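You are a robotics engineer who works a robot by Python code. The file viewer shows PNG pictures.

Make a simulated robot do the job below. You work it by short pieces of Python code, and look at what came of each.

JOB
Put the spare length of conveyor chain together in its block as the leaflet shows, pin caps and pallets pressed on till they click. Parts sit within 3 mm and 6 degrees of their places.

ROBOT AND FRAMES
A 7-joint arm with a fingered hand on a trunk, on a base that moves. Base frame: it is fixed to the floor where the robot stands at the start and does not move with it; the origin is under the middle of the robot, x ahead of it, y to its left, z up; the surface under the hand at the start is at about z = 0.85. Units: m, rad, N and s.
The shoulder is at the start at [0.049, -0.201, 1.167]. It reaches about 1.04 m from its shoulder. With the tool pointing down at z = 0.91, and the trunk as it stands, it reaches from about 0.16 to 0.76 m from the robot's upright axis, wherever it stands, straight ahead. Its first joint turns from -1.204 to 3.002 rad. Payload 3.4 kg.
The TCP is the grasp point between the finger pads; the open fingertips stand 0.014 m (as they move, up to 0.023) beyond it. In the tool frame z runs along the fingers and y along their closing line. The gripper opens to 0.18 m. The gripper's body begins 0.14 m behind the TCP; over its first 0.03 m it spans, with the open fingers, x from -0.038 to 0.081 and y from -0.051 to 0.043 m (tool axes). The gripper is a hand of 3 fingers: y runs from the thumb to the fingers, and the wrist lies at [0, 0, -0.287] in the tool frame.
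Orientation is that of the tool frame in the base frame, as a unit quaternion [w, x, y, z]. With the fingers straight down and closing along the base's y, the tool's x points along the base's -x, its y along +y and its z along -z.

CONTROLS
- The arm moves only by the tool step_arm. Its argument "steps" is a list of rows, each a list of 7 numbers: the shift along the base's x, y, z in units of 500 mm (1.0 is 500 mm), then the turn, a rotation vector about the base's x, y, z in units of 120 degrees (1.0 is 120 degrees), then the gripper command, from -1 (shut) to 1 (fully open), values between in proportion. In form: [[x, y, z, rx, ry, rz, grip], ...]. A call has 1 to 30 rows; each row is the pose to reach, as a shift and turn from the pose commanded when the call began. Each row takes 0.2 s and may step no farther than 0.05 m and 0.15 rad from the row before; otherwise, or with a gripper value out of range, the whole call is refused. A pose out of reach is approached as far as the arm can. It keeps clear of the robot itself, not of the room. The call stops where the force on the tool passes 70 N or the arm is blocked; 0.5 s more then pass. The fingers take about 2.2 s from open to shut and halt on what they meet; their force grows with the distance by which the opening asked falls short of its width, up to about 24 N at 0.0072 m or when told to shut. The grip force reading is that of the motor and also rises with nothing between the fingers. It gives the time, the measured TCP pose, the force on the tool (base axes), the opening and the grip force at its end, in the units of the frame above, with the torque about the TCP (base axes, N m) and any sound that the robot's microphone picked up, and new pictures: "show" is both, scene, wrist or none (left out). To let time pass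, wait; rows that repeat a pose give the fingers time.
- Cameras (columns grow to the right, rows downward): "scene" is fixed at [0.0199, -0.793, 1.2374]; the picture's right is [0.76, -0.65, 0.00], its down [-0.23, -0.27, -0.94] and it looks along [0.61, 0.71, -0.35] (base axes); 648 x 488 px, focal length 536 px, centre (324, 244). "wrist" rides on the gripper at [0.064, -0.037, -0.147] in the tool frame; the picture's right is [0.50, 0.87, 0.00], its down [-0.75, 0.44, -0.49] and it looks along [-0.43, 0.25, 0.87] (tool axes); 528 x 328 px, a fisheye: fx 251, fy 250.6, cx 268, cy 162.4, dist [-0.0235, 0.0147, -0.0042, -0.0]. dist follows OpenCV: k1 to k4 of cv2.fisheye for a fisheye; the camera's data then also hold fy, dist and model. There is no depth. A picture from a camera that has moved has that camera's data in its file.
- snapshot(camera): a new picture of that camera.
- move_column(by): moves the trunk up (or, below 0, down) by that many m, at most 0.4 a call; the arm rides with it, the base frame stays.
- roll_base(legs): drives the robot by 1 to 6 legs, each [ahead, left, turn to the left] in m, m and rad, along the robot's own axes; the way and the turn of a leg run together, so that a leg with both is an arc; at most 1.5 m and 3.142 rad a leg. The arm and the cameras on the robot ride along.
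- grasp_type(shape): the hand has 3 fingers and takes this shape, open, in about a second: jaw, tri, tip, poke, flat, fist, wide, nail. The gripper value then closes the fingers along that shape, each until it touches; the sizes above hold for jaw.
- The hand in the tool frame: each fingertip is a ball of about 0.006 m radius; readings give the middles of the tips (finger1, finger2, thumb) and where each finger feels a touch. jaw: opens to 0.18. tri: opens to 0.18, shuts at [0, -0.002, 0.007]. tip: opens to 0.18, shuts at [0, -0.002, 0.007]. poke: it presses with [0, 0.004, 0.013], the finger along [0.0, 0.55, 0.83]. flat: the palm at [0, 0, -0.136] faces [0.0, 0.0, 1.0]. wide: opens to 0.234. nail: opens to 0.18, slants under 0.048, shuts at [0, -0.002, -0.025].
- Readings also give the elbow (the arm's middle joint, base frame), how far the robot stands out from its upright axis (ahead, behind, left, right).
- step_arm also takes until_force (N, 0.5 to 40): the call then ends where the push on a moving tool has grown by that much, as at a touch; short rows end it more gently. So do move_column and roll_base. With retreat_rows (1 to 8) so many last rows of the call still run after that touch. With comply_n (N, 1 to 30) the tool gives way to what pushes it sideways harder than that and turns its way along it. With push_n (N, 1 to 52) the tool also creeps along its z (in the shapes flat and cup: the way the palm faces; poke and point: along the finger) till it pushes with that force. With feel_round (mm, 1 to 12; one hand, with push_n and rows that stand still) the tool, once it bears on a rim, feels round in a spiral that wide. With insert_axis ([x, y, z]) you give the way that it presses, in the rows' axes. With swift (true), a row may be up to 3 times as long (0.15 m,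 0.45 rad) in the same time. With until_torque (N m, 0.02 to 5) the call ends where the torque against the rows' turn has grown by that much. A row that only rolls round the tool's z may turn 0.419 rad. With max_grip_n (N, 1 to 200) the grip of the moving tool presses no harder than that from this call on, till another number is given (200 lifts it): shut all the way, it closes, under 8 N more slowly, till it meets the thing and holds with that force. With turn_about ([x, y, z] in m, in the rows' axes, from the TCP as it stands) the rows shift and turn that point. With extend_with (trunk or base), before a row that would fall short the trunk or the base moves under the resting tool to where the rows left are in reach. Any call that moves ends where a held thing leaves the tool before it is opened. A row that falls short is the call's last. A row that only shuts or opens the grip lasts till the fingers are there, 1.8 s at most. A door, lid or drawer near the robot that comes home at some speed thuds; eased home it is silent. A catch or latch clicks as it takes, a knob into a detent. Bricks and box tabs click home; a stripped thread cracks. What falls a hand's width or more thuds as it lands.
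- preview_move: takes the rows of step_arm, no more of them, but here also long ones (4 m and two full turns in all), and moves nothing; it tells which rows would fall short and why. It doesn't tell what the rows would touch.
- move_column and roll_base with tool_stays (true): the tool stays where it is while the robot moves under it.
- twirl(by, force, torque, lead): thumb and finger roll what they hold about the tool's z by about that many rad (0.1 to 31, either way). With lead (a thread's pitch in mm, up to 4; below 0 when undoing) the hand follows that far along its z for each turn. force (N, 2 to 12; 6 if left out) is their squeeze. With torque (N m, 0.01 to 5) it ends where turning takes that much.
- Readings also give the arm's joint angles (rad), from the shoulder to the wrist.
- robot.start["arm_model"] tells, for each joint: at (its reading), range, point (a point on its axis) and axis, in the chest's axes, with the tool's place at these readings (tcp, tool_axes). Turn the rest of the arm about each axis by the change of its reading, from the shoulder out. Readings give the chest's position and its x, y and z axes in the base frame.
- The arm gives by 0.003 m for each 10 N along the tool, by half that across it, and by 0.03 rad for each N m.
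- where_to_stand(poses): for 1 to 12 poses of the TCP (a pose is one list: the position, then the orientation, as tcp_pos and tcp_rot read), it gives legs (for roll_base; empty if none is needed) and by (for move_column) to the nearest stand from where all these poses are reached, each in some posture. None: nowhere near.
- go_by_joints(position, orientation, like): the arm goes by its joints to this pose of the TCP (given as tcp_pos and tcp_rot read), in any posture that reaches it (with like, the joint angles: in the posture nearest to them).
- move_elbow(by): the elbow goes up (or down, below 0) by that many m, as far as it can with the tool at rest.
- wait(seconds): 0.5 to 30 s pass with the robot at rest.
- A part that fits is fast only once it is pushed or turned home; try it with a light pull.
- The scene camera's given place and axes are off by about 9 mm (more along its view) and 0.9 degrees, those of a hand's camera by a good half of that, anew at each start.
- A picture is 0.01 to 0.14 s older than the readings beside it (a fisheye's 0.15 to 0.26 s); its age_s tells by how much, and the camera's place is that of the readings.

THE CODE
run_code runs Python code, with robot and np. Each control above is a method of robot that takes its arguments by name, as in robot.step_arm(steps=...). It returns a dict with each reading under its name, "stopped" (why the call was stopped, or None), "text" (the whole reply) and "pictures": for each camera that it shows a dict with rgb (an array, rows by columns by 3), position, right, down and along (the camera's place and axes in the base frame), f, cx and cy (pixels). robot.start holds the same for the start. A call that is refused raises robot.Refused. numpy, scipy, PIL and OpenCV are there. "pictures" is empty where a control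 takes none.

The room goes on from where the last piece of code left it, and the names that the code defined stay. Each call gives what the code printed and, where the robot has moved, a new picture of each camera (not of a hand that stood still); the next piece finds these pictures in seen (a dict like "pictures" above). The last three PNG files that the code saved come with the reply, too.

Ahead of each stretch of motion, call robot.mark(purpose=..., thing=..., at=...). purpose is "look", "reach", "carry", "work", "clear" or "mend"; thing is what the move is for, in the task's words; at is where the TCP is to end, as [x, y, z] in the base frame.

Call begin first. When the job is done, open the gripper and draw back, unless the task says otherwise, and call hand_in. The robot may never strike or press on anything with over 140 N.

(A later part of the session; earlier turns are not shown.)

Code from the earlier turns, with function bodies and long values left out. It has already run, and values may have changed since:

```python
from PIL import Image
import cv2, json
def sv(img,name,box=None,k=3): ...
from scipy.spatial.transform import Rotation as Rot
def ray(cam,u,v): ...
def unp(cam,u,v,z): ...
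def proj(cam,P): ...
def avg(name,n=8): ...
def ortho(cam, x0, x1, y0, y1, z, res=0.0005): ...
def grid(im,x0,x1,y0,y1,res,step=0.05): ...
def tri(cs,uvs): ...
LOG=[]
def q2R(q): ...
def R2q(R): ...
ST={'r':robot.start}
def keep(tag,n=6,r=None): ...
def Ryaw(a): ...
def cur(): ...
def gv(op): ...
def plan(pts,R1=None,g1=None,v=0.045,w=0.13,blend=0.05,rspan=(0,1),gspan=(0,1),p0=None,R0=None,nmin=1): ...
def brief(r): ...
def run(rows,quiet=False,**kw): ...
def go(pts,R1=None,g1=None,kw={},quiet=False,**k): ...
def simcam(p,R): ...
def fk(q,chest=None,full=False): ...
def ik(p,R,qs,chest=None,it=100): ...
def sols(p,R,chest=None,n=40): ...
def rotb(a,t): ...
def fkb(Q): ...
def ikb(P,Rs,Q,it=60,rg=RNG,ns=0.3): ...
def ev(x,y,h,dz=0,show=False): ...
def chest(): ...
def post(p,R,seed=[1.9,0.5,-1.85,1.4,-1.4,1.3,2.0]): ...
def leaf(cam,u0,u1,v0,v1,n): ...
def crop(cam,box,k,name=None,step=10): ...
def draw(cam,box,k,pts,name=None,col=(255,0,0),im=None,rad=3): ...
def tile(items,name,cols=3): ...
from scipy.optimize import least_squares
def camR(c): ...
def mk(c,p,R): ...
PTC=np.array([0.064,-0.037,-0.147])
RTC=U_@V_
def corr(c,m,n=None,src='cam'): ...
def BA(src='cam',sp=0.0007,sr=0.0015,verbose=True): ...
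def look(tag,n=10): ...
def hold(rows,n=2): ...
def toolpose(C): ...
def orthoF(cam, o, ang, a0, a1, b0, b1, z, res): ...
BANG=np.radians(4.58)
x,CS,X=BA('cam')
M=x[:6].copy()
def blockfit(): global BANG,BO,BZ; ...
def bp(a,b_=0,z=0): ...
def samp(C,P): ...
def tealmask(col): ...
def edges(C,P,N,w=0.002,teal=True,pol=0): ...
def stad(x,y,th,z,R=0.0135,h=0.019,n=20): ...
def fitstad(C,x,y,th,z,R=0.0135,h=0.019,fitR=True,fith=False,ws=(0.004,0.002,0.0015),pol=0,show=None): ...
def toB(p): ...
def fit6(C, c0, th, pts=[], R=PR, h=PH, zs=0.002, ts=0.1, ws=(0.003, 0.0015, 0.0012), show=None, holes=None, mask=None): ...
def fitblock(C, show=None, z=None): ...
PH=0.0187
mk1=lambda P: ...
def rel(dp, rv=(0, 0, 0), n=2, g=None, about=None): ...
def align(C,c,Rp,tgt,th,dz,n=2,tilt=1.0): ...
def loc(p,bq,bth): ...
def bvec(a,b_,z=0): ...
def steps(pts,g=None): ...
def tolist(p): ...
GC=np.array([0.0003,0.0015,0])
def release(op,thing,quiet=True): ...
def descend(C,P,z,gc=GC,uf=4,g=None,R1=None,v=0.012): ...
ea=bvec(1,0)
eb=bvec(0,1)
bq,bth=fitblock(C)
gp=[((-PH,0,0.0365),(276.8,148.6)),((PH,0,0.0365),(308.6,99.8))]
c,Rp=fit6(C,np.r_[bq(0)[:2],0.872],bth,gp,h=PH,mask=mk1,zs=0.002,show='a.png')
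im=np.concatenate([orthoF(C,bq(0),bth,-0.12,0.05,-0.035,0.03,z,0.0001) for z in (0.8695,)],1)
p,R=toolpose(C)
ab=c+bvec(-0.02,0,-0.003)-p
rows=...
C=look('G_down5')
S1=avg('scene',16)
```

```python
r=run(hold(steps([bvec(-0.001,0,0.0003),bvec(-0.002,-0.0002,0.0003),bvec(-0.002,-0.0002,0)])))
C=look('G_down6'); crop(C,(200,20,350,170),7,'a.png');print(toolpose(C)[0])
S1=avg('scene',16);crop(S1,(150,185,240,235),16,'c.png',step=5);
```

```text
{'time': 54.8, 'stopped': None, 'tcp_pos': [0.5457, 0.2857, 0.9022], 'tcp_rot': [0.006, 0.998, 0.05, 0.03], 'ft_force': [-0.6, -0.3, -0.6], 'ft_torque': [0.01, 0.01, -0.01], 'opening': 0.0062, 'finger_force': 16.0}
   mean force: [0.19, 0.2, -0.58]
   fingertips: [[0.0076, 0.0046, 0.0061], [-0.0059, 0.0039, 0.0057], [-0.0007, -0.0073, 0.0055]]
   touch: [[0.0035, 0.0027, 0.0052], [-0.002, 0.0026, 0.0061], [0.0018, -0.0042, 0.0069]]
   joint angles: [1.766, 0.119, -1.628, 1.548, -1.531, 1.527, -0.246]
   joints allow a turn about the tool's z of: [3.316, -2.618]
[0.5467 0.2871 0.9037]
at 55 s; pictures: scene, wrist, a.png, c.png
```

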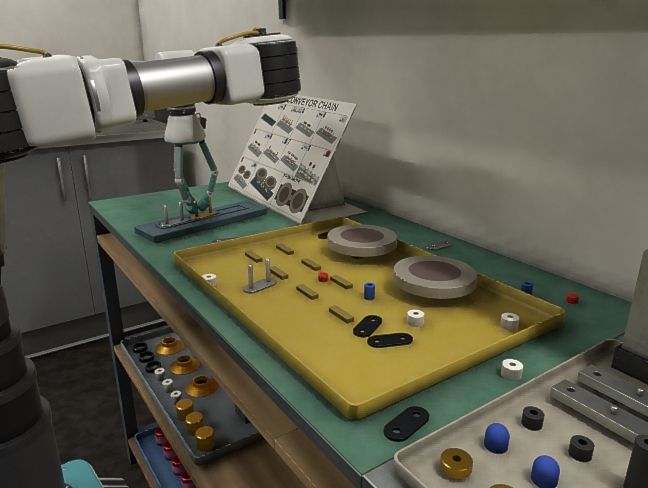

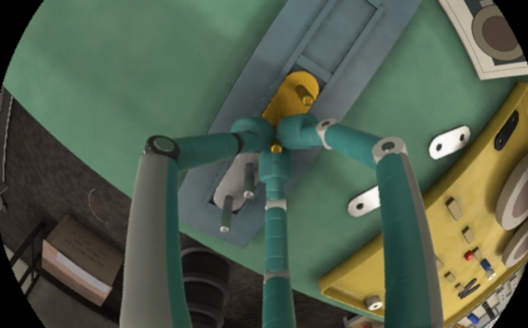

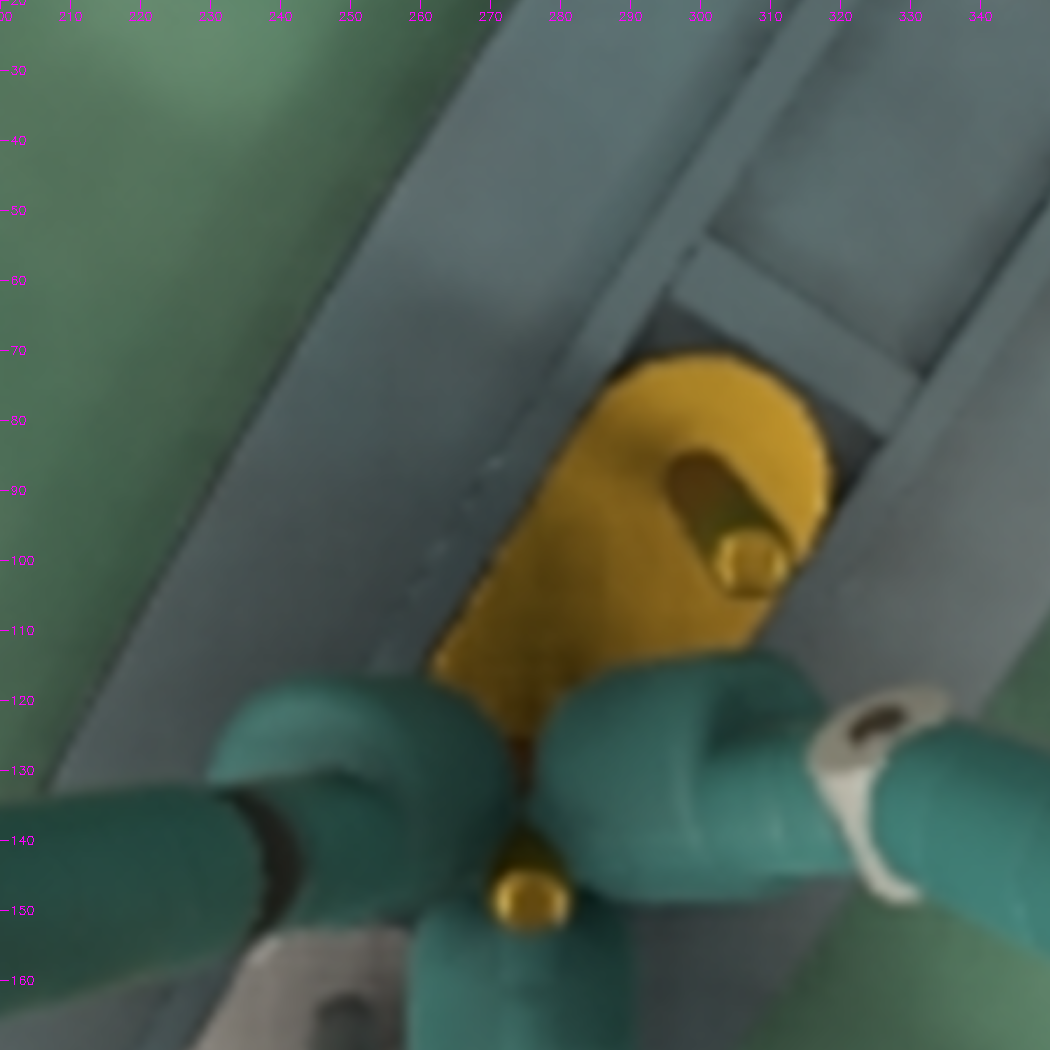

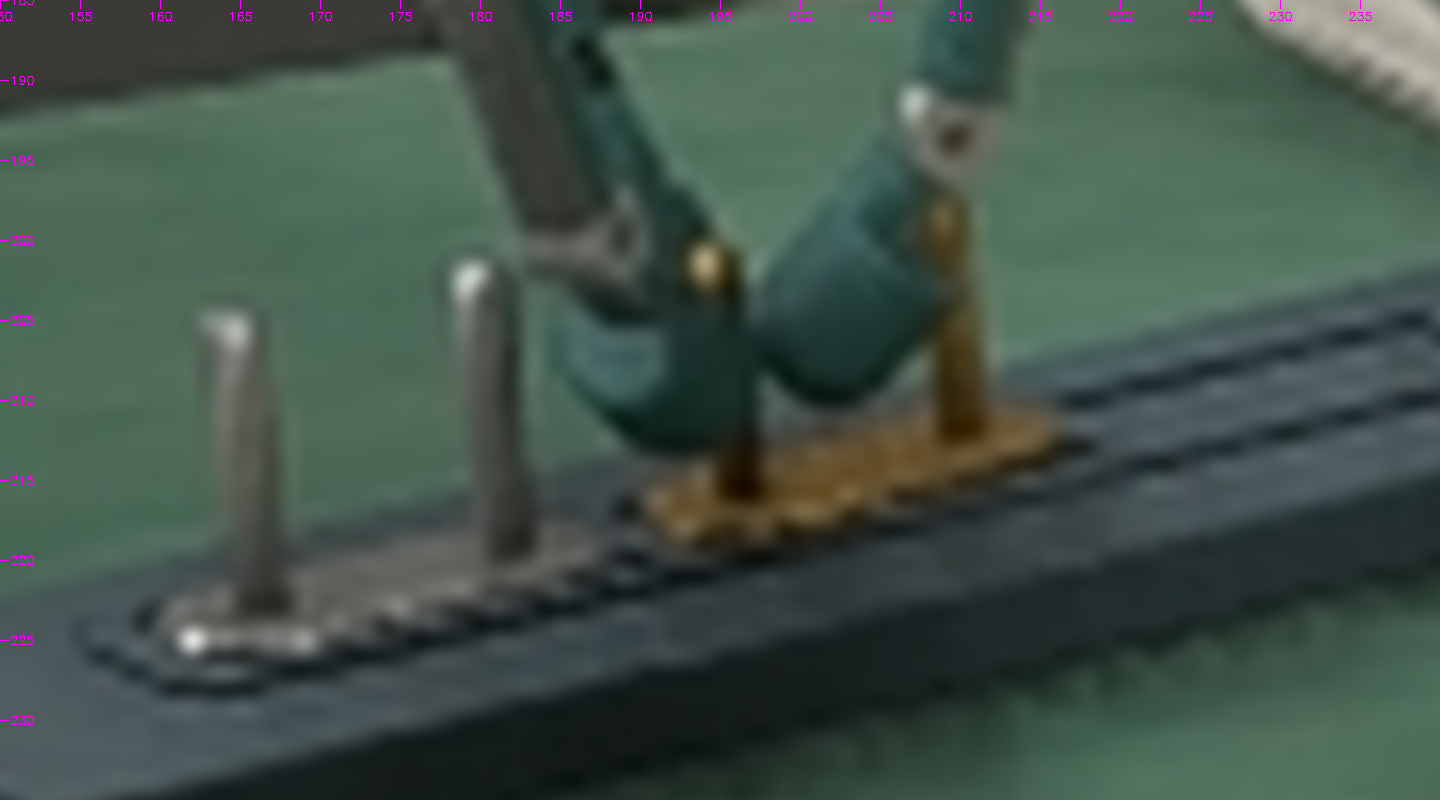

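```python
release(0.022,'brass pin link')
C=look('G_rel'); crop(C,(200,20,350,200),6,'a.png')
S1=avg('scene',16);crop(S1,(150,185,240,235),16,'c.png',step=5);
```

```text
at 56 s; pictures: scene, wrist, a.png, c.png
```

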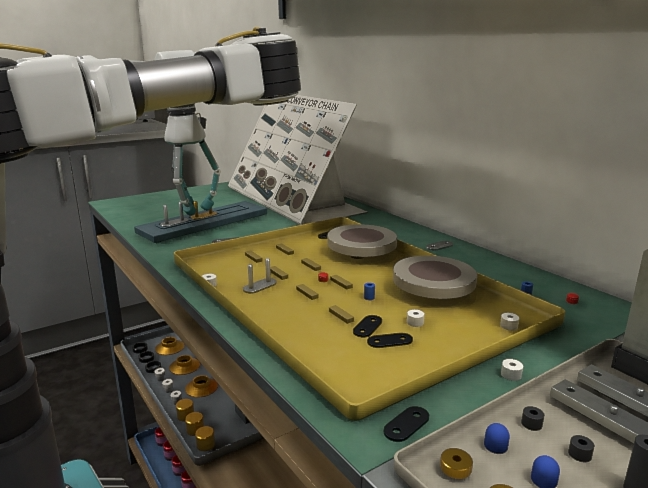

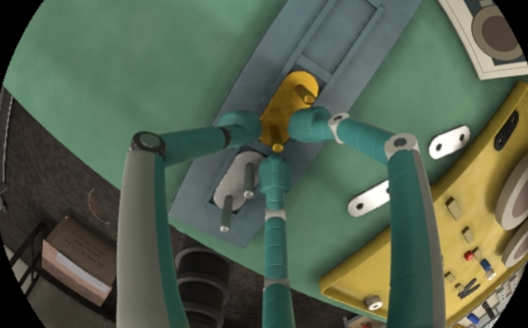

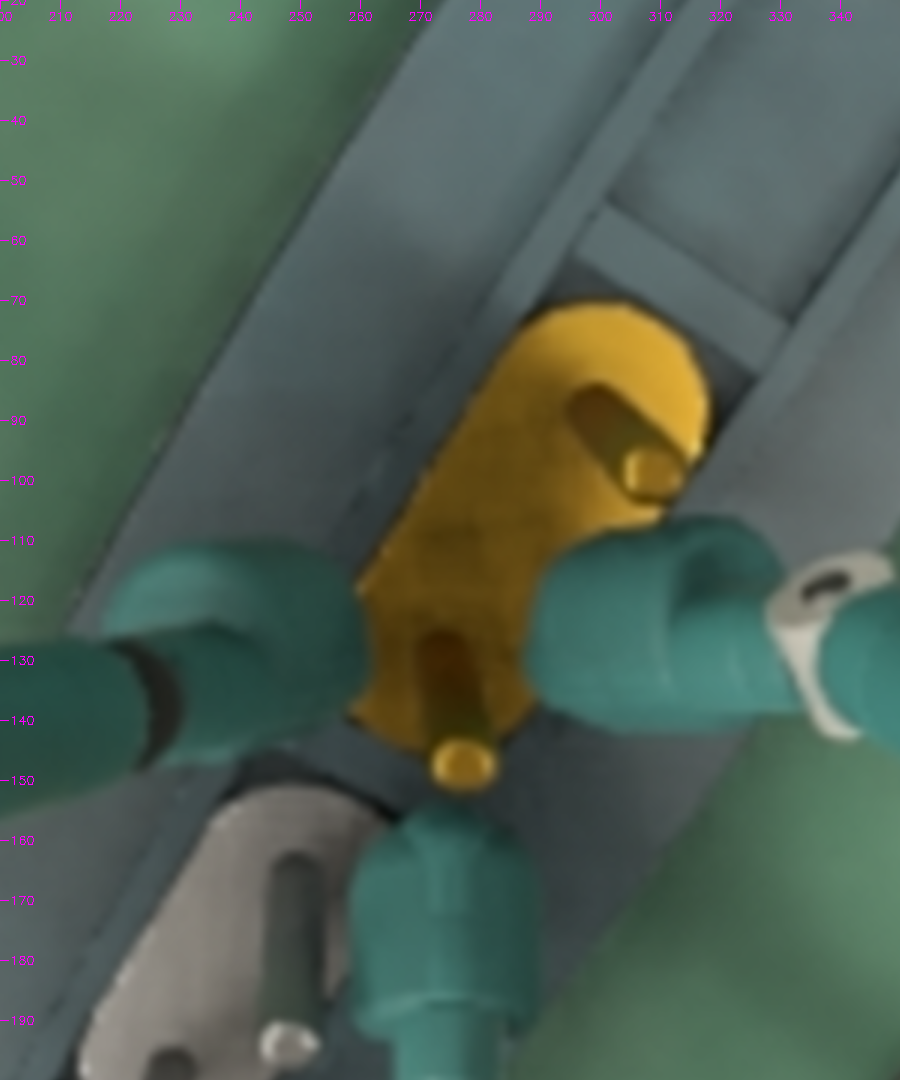

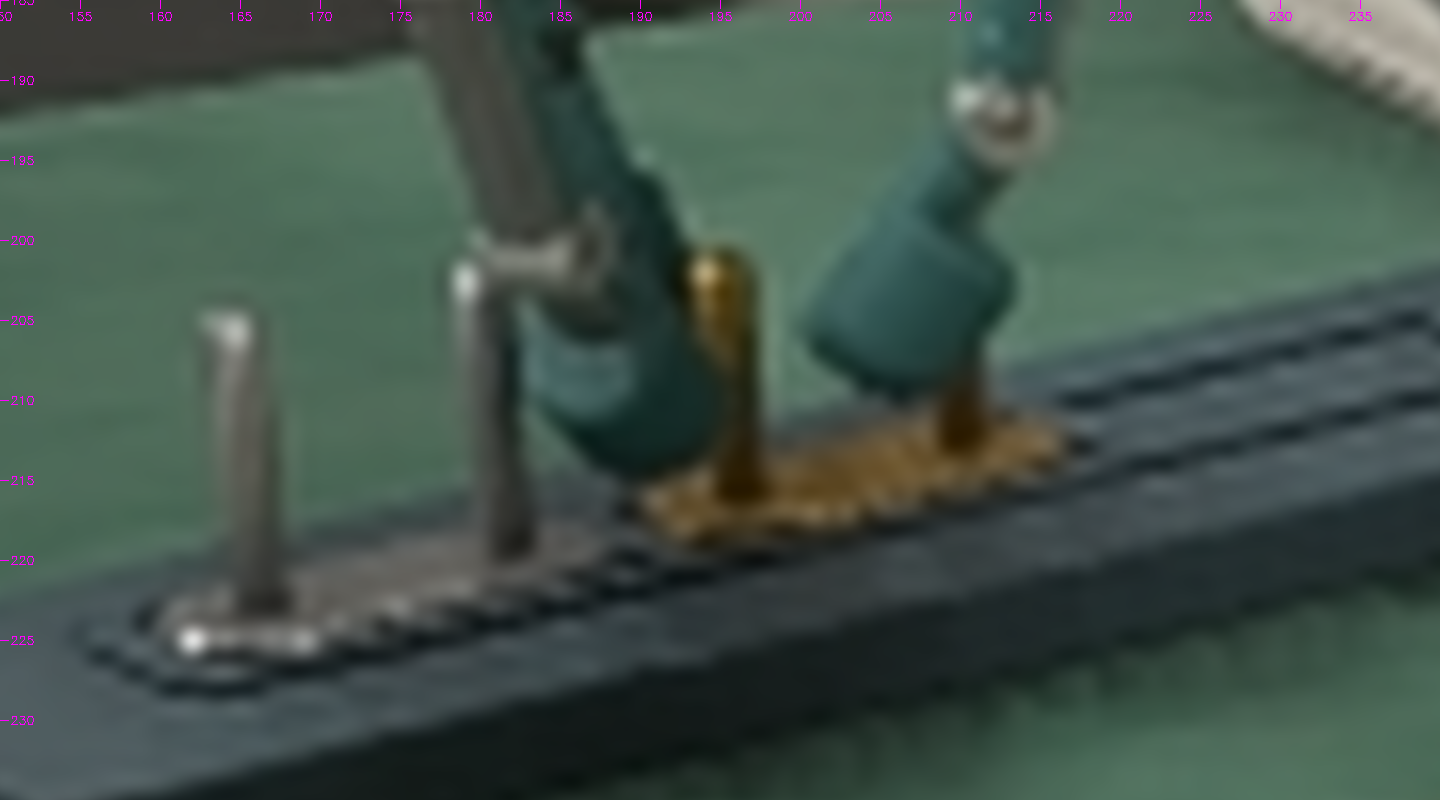

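```python
WG3=LOG[-1]
bq,bth=fitblock(C)
c,Rp=fit6(C,np.r_[bq(0)[:2],0.8705],bth,[((-PH,0,0.0365),(277.4,147.3)),((PH,0,0.0365),(308.8,98.3))],h=PH,mask=mk1,zs=0.001);print(loc(c,bq,bth))
dB=X['Bt2']-X['Bt1'];psi=np.pi+np.arctan2(dB[1],dB[0]);Rg=Ryaw(psi)
tg=X['Bt1']-Rg@GC;tg[2]=0.921
robot.mark(purpose='reach',thing='second grey pin link',at=tolist([tg[0],tg[1],0.88]))
p0,_=cur()
rows=plan([p0+[0,0,0.06],tg+[0,0,0.035],tg],Rg,rspan=(0.1,0.9),blend=0.03)
r=run(hold(rows))
C=look('B_pre')
p,R=toolpose(C)
im=draw(C,(200,40,350,190),7,[X['Bt1'],X['Bt2']]);draw(C,(200,40,350,190),7,[p+R@(GC+[0,0,p[2]-0.8986])],'a.png',im=im,col=(0,0,255));
```

```text
block da -1.25 db 0.50 mm, -0.41 deg, halfwidth 44.13; n [75, 82, 0, 27]
pose [0.567  0.2881 0.872 ] tilt [-0.62  0.59] yaw 4.83 n 39 med 0.10 pts [-0.3 -0.1  0.2  0.1]
[0.26 0.3 ]
{'time': 59.1, 'stopped': None, 'tcp_pos': [0.4504, -0.091, 0.9218], 'tcp_rot': [0.0, 0.999, 0.05, -0.003], 'ft_force': [0.5, -0.2, 0.0], 'ft_torque': [-0.02, 0.0, -0.02], 'opening': 0.0238, 'finger_force': 0.2}
   mean force: [0.51, 0.12, -0.62]
   fingertips: [[0.0156, 0.0095, 0.0071], [-0.0149, 0.0093, 0.0076], [0.0007, -0.0177, 0.006]]
   joint angles: [1.733, 1.213, -1.539, 2.21, -1.492, 1.641, -0.67]
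   joints allow a turn about the tool's z of: [3.665, -2.269]
at 59 s; pictures: scene, wrist, a.png
```

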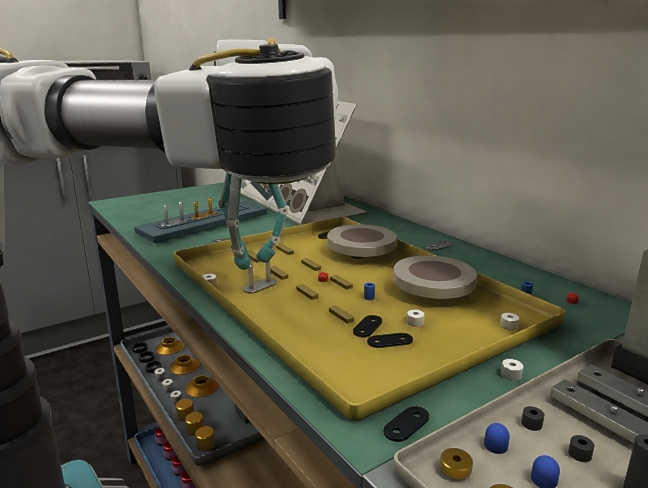

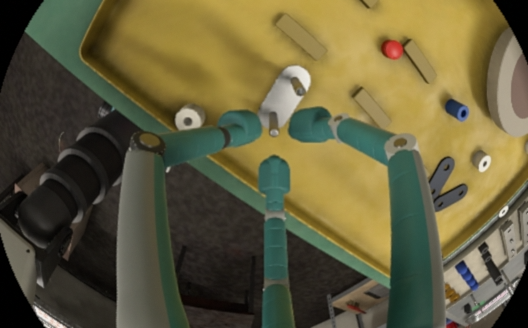

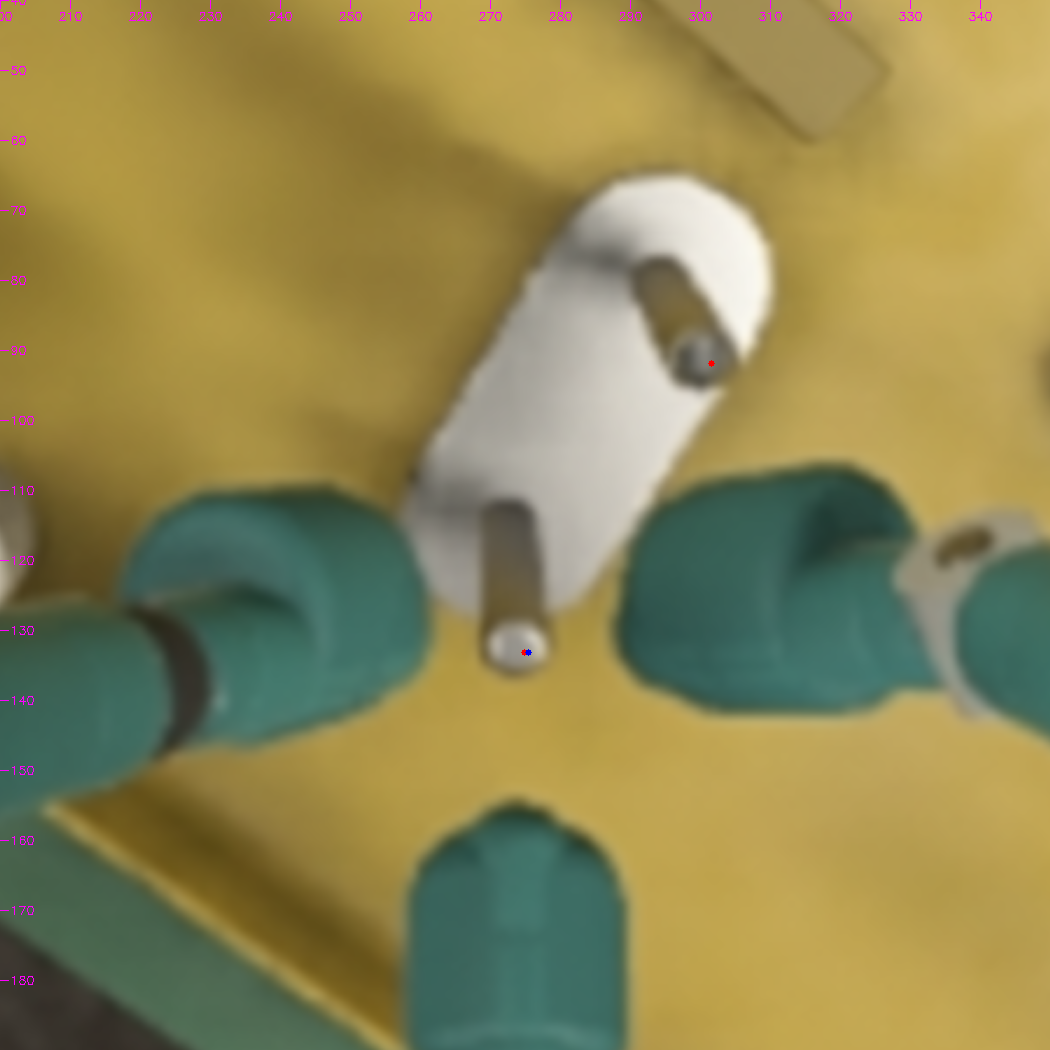

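```python
WB=LOG[-1]
r=descend(C,unp(C,273.8,132.6,0.899),0.8795)
if not r['stopped']:
    r=run([[0,0,0,0,0,0,-1]],max_grip_n=16)
    z0=r['tcp_pos'][2]
    Rb=Ryaw(np.pi+BANG-0.005);tg=bp(0.0755-0.0187,0,z0+0.0143+0.008)-Rb@GC
    robot.mark(purpose='carry',thing='second grey pin link to the far pocket',at=tolist(tg-[0,0,0.008]))
    p0,_=cur()
    rows=plan([p0+[0,0,0.07],tg+[0,0,0.055],tg],Rb,rspan=(0.1,0.85),blend=0.035,v=0.04)
    r=run(hold(rows))
    C=look('B_hover'); crop(C,(190,20,380,210),6,'a.png');
```

```text
lateral mm [-0.18  1.37  0.  ]
{'time': 63.1, 'stopped': None, 'tcp_pos': [0.4503, -0.091, 0.8772], 'tcp_rot': [0.0, 0.999, 0.049, -0.003], 'ft_force': [0.9, 0.0, 0.1], 'ft_torque': [-0.02, 0.03, 0.02], 'opening': 0.0073, 'finger_force': 13.6}
   mean force: [0.07, -0.04, 0.02]
   fingertips: [[0.0068, 0.0042, 0.0069], [-0.006, 0.0035, 0.0065], [0.0005, -0.0079, 0.006]]
   touch: [[0.0039, 0.0023, 0.0067], [-0.003, 0.001, 0.0073], [0.0013, -0.0036, 0.006]]
   joint angles: [1.653, 1.213, -1.574, 2.215, -1.581, 1.569, -0.668]
   joints allow a turn about the tool's z of: [3.665, -2.269]
{'time': 66.6, 'stopped': None, 'tcp_pos': [0.6244, 0.2953, 0.899], 'tcp_rot': [0.0, 0.999, 0.035, -0.001], 'ft_force': [0.7, 0.2, -1.2], 'ft_torque': [-0.02, 0.05, -0.03], 'opening': 0.0071, 'finger_force': 15.5}
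   mean force: [0.31, 0.16, -1.13]
   fingertips: [[0.0066, 0.0029, 0.0071], [-0.006, 0.0035, 0.0065], [0.0, -0.0069, 0.0062]]
   touch: [[0.0046, 0.0023, 0.0059], [-0.0033, 0.0013, 0.0066], [0.0008, -0.0044, 0.0067]]
   joint angles: [1.717, 0.056, -1.602, 1.215, -1.513, 1.562, -0.485]
   joints allow a turn about the tool's z of: [3.491, -2.443]
at 67 s; pictures: scene, wrist, a.png
```

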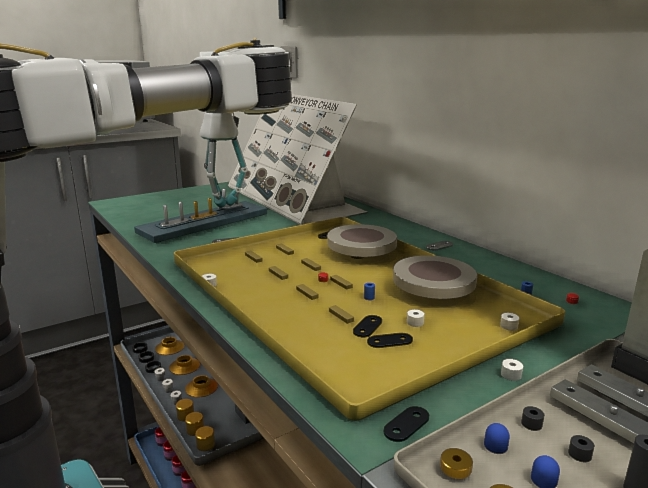

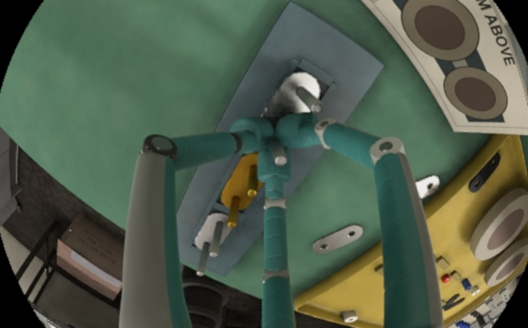

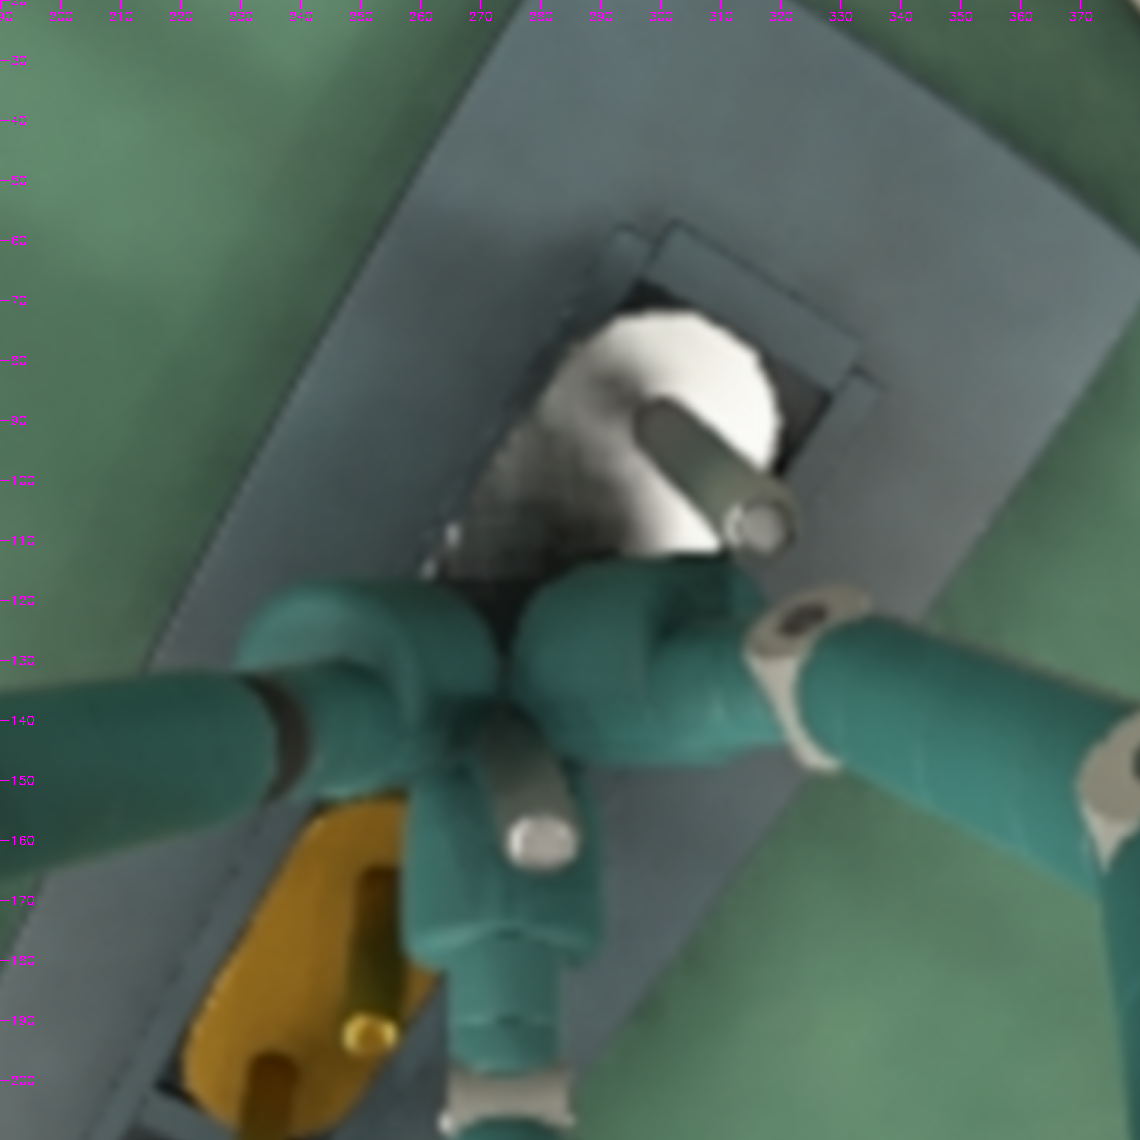

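```python
WB2=LOG[-1]
bq,bth=fitblock(C)
for uv in [(296.4,66.3),(328.4,85.5)]: print(loc(unp(C,*uv,0.8695),bq,bth))
p,R=toolpose(C);zp=0.8563+(p[2]+C['tcp'][2])/2-0.878;print(p,zp)
gp=[((-PH,0,0.0428),(280.6,160.4)),((PH,0,0.0428),(316.6,107.8))]
c,Rp=fit6(C,np.r_[bq(0.0755)[:2],zp],bth,gp,h=PH,mask=lambda P:P[:,0]>-0.004,zs=0.001,show='a.png',ws=(0.004,0.002,0.0012))
print(loc(c,bq,bth),np.degrees(bth))
```

```text
block da 0.69 db 0.65 mm, -0.44 deg, halfwidth 43.24; n [52, 13, 38, 0]
[107.82  13.97]
[108.28 -13.97]
[0.6252 0.2954 0.9006] 0.878101509286677
pose [0.6438 0.2981 0.8794] tilt [3.94 3.92] yaw 0.84 n 35 med 0.20 pts [-1.8 -0.1  0.2  0. ]
[75.59  4.67] 4.052805659284011
at 67 s; pictures: a.png
```

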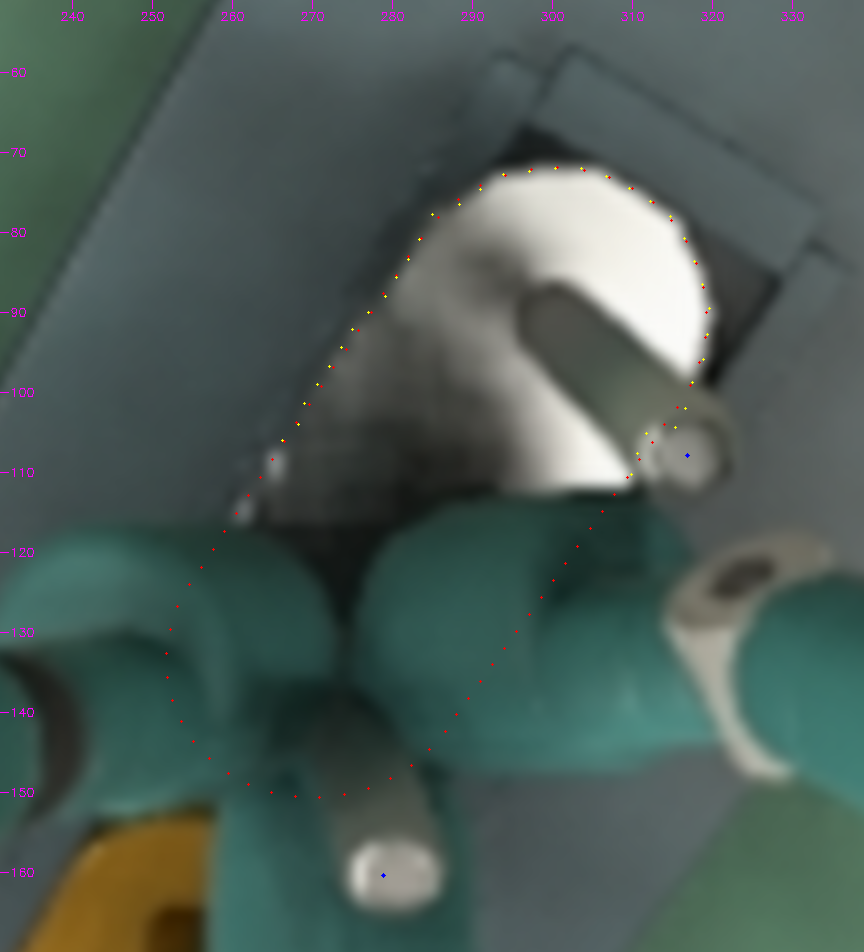

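```python
print([(i,c_['tag']) for i,c_ in enumerate(LOG)])
BANG=np.radians(4.1);BO=np.array([0.568,0.287]);BL,BW=0.1487,0.044;RZ=BZ+0.0022
def shiftcam(C,u):
    # camera moved by u[:3], turned about the vertical through the block centre by u[3], and tilted by u[4:6]
    Rz=Rot.from_euler('z',u[3]).as_matrix();o=np.r_[BO,0]
    Rt=Rot.from_rotvec([u[4],u[5],0]).as_matrix() if len(u)>4 else np.eye(3)
    return mk(C,o+Rz@(np.array(C['position'])-o)+u[:3],Rz@Rt@camR(C))
def rays(C,uv): return np.array([ray(C,*q) for q in uv])
def blockedges(C,w):
    s_=np.linspace(-BL+0.004,BL-0.004,140);t_=np.linspace(-BW+0.004,BW-0.004,40)
    P0=np.r_[np.c_[s_,0*s_+BW],np.c_[s_,0*s_-BW],np.c_[0*t_+BL,t_],np.c_[0*t_-BL,t_]];N0=np.r_[[[0,1]]*140,[[0,-1]]*140,[[1,0]]*40,[[-1,0]]*40].astype(float)
    P=np.array([bp(a,b_,BZ) for a,b_ in P0]);N=np.array([bvec(a,b_) for a,b_ in N0])
    t=np.linspace(-w,w,41);col,uv=samp(C,P[:,None]+t[None,:,None]*N[:,None])
    E,ok,st=edges(C,P,N,w,teal=False)
    ci=col[:,1];ok&=(ci[:,1]<1.3*ci[:,0])&(ci[:,2]>0.97*ci[:,0])&(ci[:,2]>0.92*ci[:,1])&(ci[:,1]>35)&(ci[:,1]<150)
    co=col[:,-2];ok&=((co[:,2]<0.92*co[:,1])&(co[:,1]>co[:,0]*1.1))|(co[:,1]<0.7*ci[:,1])
    ok&=~((co[:,1]>1.45*co[:,0])&(co[:,2]>0.86*co[:,1])&(co[:,1]>45))
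    return proj(C,E[ok]),N0[ok]
def onblock(C,pts=[],show=None,verbose=True,sp=0.002):
    # camera pose corrected so that the block is at its nominal place; pts: [((a,b,z),uv)]
    u=np.zeros(6)
    for w in (0.004,0.002,0.0015):
        uv,n0=blockedges(shiftcam(C,u),w);Dc=rays(C,uv)@camR(C)
        def f(u):
            C2=shiftcam(C,u);D=Dc@camR(C2).T;E=C2['position']+D*((BZ-C2['position'][2])/D[:,2])[:,None]
            r=[((toB(E)*n0).sum(1)-np.where(n0[:,0]!=0,BL,BW))/0.0004,u[:3]/sp,[u[3]/0.004],u[4:]/0.002]
            for l,q in pts: r.append((proj(C2,bp(*l))-q)/0.15)
            return np.concatenate(r)
        o=least_squares(f,u,loss='soft_l1',x_scale=[.001]*3+[.01]*3);u=o.x
    n=len(n0);res=o.fun[:n]*0.4
    if verbose: print('cam shift mm',(u[:3]*1e3).round(2),'deg',np.degrees(u[3:]).round(2),'edges',[(int((n0==k).all(1).sum()),round(float(np.median(res[(n0==k).all(1)])),2) if (n0==k).all(1).any() else 0) for k in ([0,1],[0,-1],[1,0],[-1,0])],'pts',(o.fun[n+6:]*0.15).round(1))
    if show:
        im=crop(C,(0,0,528,328),3)
        for q in uv: cv2.circle(im,(int(q[0]*3),int(q[1]*3)),1,(255,0,0),-1)
        Image.fromarray(im).save(show)
    C2=shiftcam(C,u);C2['u']=u;return C2
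def L(tag):
    i=[k for k,c_ in enumerate(LOG) if c_['tag']==tag][-1];LOG[i]['id']=i;return corr(LOG[i],M)
def mmB(p): return (toB(p)*1e3).round(2)
for tag,pp in [('A_pre',[]),('A_hover',[(256.5,59.5),(293.7,59.8),(256.5,49.2),(294.4,49.4)]),('A_low',[(251.8,64.0),(289.6,63.2),(251.3,53.4),(289.6,52.7)]),('G_hover',[(292.6,64.4),(322.8,83.2),(298.4,55.8),(328.3,74.7),(372,10)]),('G_down',[(293.3,62),(324.2,81.3),(299.4,53.3),(329.5,72.7)]),('G_down2',[(295.3,63.7),(326,83.4),(301.2,55),(331.7,74.7)]),('G_down4',[(294,65),(324.6,84.8),(300.2,56.4),(330,76)]),('B_hover',[(296.4,66.3),(328.4,85.5)])]:
    print(tag);C2=onblock(L(tag),show='a.png' if tag=='B_hover' else None)
    print('   ',[mmB(unp(C2,*q,RZ)).tolist() for q in pp])
```

```text
[(0, 'start'), (1, 'rolled'), (2, 'leaflet'), (3, 'block'), (4, 'overA'), (5, 'A_pre'), (6, 'A_grip'), (7, 'A_hover'), (8, 'A_low'), (9, 'A_down'), (10, 'G_pre'), (11, 'G_hover'), (12, 'G_low'), (13, 'G_down'), (14, 'G_down2'), (15, 'G_down3'), (16, 'G_down4'), (17, 'G_down5'), (18, 'G_down6'), (19, 'G_rel'), (20, 'B_pre'), (21, 'B_hover')]
A_pre
cam shift mm [-0.64  1.44 -0.72] deg [ 0.24 -0.01 -0.06] edges [(50, -0.0), (42, 0.02), (0, 0), (40, 0.02)] pts []
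    []
A_hover
cam shift mm [ 0.02 -0.29 -0.15] deg [ 0.02 -0.01  0.02] edges [(60, -0.01), (59, -0.02), (0, 0), (0, 0)] pts []
    [[-42.35, 14.63], [-42.02, -14.19], [-34.07, 14.65], [-33.62, -14.46]]
A_low
cam shift mm [ 0.45 -0.5   0.79] deg [ 0.01 -0.04  0.16] edges [(63, -0.03), (59, 0.02), (0, 0), (13, 0.07)] pts []
    [[-40.67, 14.53], [-41.11, -14.25], [-32.33, 14.5], [-32.82, -14.43]]
G_hover
cam shift mm [0.54 0.26 0.31] deg [ 0.12 -0.09  0.1 ] edges [(81, -0.0), (95, -0.01), (0, 0), (18, -0.0)] pts []
    [[34.06, 14.16], [34.15, -14.44], [42.34, 13.98], [42.49, -14.29], [109.33, -14.45]]
G_down
cam shift mm [-0.5   1.07 -0.82] deg [ 0.14 -0.   -0.03] edges [(61, -0.36), (97, -0.09), (0, 0), (33, 0.02)] pts []
    [[33.13, 13.78], [33.61, -14.84], [41.16, 13.51], [41.61, -14.52]]
G_down2
cam shift mm [0.66 0.85 0.25] deg [ 0.13 -0.08  0.03] edges [(69, -0.03), (104, -0.07), (0, 0), (32, 0.0)] pts []
    [[34.23, 13.97], [34.94, -14.55], [42.29, 13.97], [43.23, -14.31]]
G_down4
cam shift mm [0.73 0.91 0.02] deg [ 0.02 -0.01 -0.03] edges [(70, -0.02), (108, -0.05), (0, 0), (31, 0.01)] pts []
    [[34.38, 14.05], [34.6, -14.47], [42.55, 13.67], [42.86, -14.19]]
B_hover
cam shift mm [-0.74  0.13  4.88] deg [ 0.03 -0.02 -0.09] edges [(88, -0.02), (97, -0.06), (40, -0.0), (2, 0.29)] pts []
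    [[107.89, 14.25], [108.36, -14.47]]
at 67 s; pictures: a.png
```

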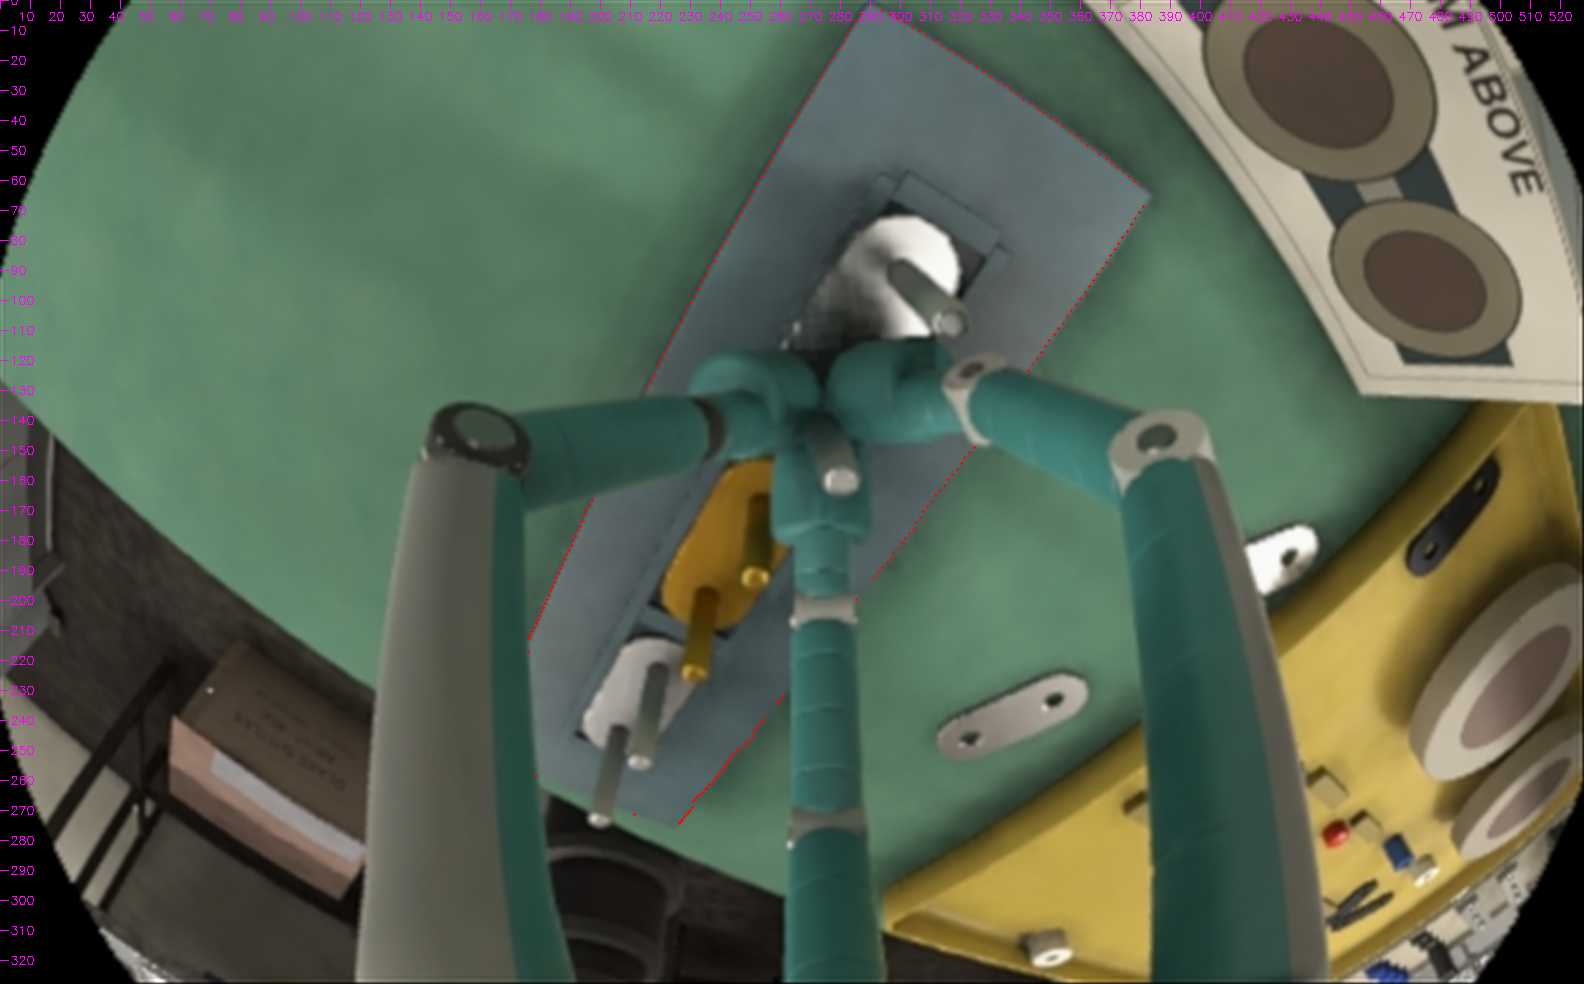

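```python
def hold(rows,n=4): return rows+[list(rows[-1]) for _ in range(n)]
def settle():
    r=robot.wait(seconds=0.5);ST['r']=r;return r
r=settle();brief(r)
C=look('B_hover2');C=onblock(C)
crop(C,(240,50,340,170),9,'b.png');
```

```text
{'time': 67.1, 'stopped': None, 'tcp_pos': [0.624, 0.2956, 0.8985], 'tcp_rot': [-0.001, 0.999, 0.035, -0.001], 'ft_force': [0.4, -0.7, -0.2], 'ft_torque': [0.0, 0.01, -0.04], 'opening': 0.0071, 'finger_force': 16.2}
   mean force: [-0.12, -0.65, -0.86]
   fingertips: [[0.0066, 0.0029, 0.0071], [-0.006, 0.0035, 0.0065], [0.0, -0.0069, 0.0062]]
   touch: [[0.0035, 0.002, 0.0061], [-0.0037, 0.0007, 0.0067], [0.001, -0.0038, 0.0061]]
   joint angles: [1.717, 0.056, -1.602, 1.216, -1.513, 1.562, -0.483]
cam shift mm [-0.5  -0.23  0.46] deg [ 0.03 -0.03 -0.23] edges [(85, -0.03), (98, 0.0), (40, -0.01), (5, 0.05)] pts []
at 67 s; pictures: scene, wrist, b.png
```

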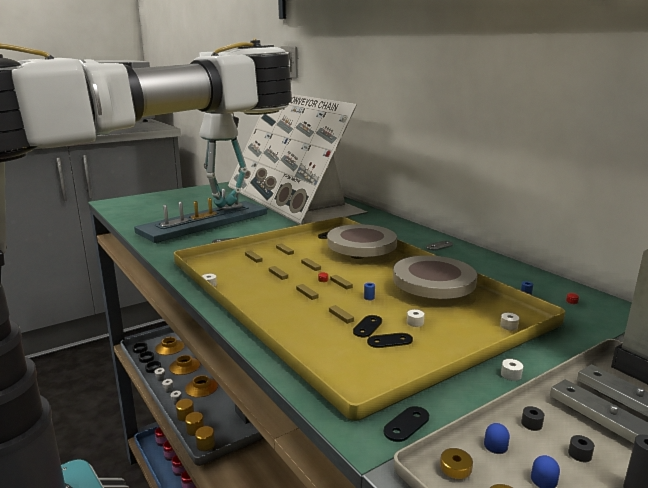

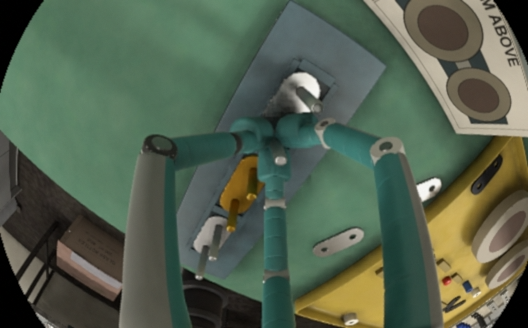

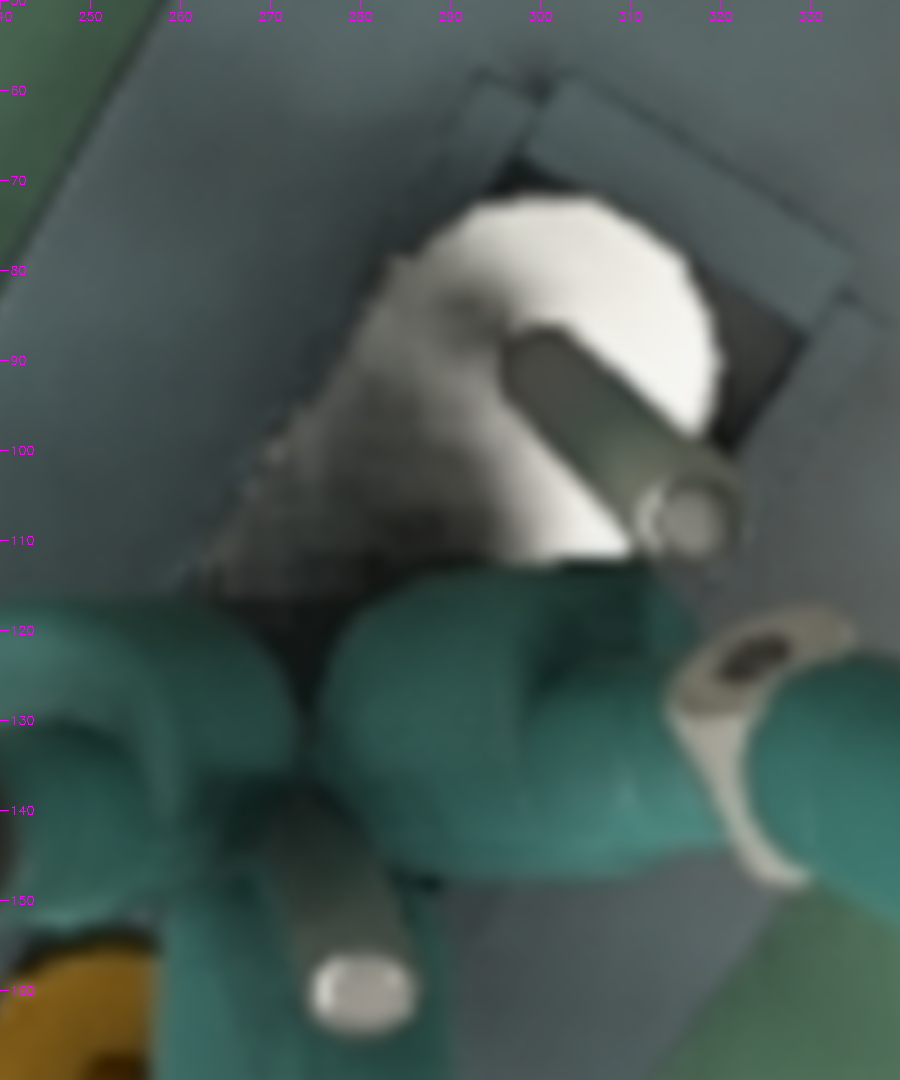

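```python
gp=[((-PH,0,0.0428),(280.6,160.3)),((PH,0,0.0428),(316.8,107.8))]*5+[((PH,0,0),(300,90.6))]*2
p,R=toolpose(C);zp=0.8563+p[2]+C['u'][2]-0.8782;print(p,zp)
c,Rp=fit6(C,np.r_[bp(0.0755,0.004)[:2],zp],BANG,gp,h=PH,mask=lambda P:(P[:,0]>0.018)|((P[:,1]>0)&(P[:,0]>-0.01)),zs=0.001,show='a.png',ws=(0.003,0.002,0.0012))
print(mmB(c),np.degrees(BANG))
for uv in [(297.8,66.8),(329.8,86.8)]: print(mmB(unp(C,*uv,RZ)))
```

```text
[0.6248 0.2957 0.9002] 0.8788032408379666
pose [0.6436 0.2974 0.8779] tilt [4.2  3.42] yaw 2.26 n 34 med 0.23 pts [-0.1  0.   0.1 -0.  -0.1  0.   0.1 -0.  -0.1  0.   0.1 -0.  -0.1  0.   0.1 -0.  -0.1  0.   0.1 -0.   0.1  0.6  0.1  0.6]
[76.14  4.94] 4.1
[108.63  13.83]
[108.61 -14.57]
at 67 s; pictures: a.png
```

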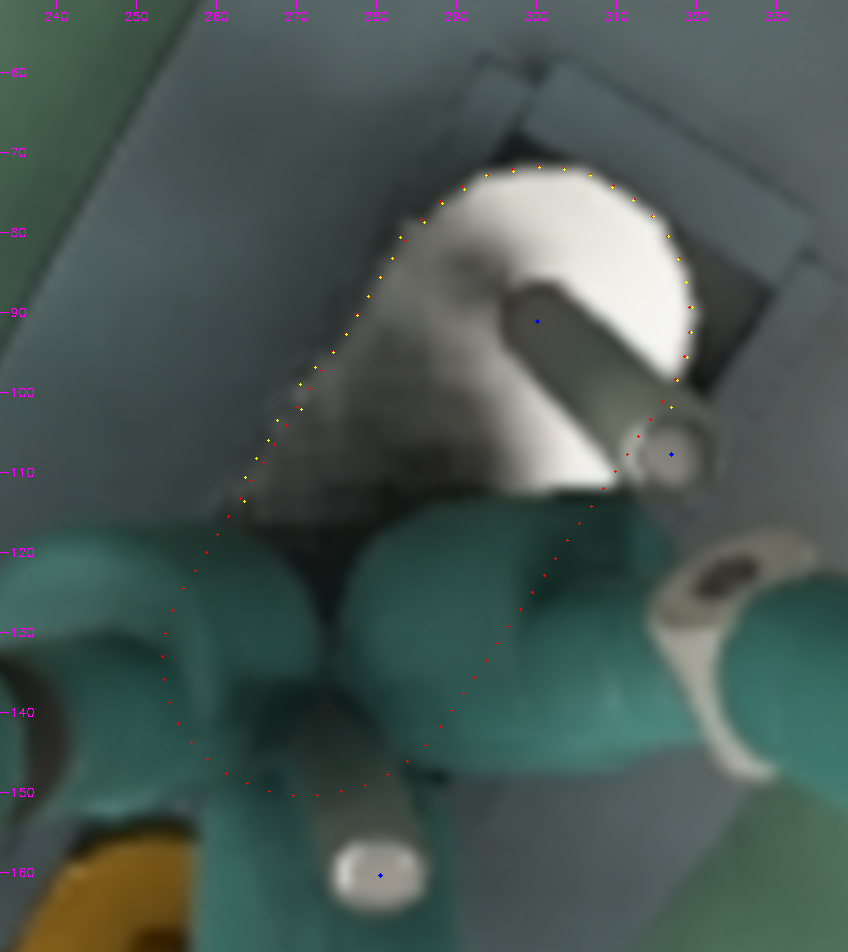

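```python
def toolpose(C):
    R=camR(C)@Rot.from_rotvec(M[3:6]).as_matrix().T; pc=np.array(C['position'])-R@M[:3]; R=R@RTC.T
    return pc-R@PTC,R
r=run(hold(align(C,c,Rp,bp(0.0751,-0.0003),BANG,-0.0028,tilt=0.95,n=3),3))
C=onblock(look('B_low'))
c,Rp=fit6(C,np.r_[bp(0.0751,0)[:2],c[2]-0.0028],BANG,gp,h=PH,mask=lambda P:(P[:,0]>0.018)|((P[:,1]>0)&(P[:,0]>-0.01)),zs=0.001,show='a.png',ws=(0.003,0.002,0.0012))
print(mmB(c))
im=np.concatenate([orthoF(C,BO,BANG,0.03,0.12,-0.03,0.03,z,0.0001) for z in (RZ,c[2])],1)
Image.fromarray(im).save('b.png')
```

```text
shift mm [-0.67 -5.3  -2.8 ] turn deg [-3.93 -3.31  1.84]
{'time': 69.9, 'stopped': None, 'tcp_pos': [0.6238, 0.2911, 0.8948], 'tcp_rot': [0.033, 0.998, 0.052, 0.029], 'ft_force': [-0.8, -0.4, -0.6], 'ft_torque': [0.01, 0.06, 0.01], 'opening': 0.0071, 'finger_force': 16.4}
   mean force: [0.06, -0.06, -0.87]
   fingertips: [[0.0066, 0.0029, 0.0071], [-0.006, 0.0035, 0.0065], [-0.0005, -0.0083, 0.0061]]
   touch: [[0.0044, 0.0006, 0.0059], [-0.0025, 0.0004, 0.0073], [-0.0004, -0.0041, 0.0062]]
   joint angles: [1.754, 0.031, -1.653, 1.248, -1.545, 1.562, -0.464]
   joints allow a turn about the tool's z of: [3.491, -2.443]
cam shift mm [-1.36 -0.66  0.46] deg [ 0.1  -0.02 -0.27] edges [(67, -0.04), (108, -0.02), (38, 0.01), (14, 0.11)] pts []
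pose [0.6434 0.2923 0.8751] tilt [0.23 0.2 ] yaw 4.05 n 31 med 0.35 pts [-0.2 -0.   0.1  0.  -0.2 -0.   0.1  0.  -0.2 -0.   0.1  0.  -0.2 -0.   0.1  0.  -0.2 -0.   0.1  0.   0.2  0.9  0.2  0.9]
[75.57 -0.07]
at 70 s; pictures: scene, wrist, a.png, b.png
```

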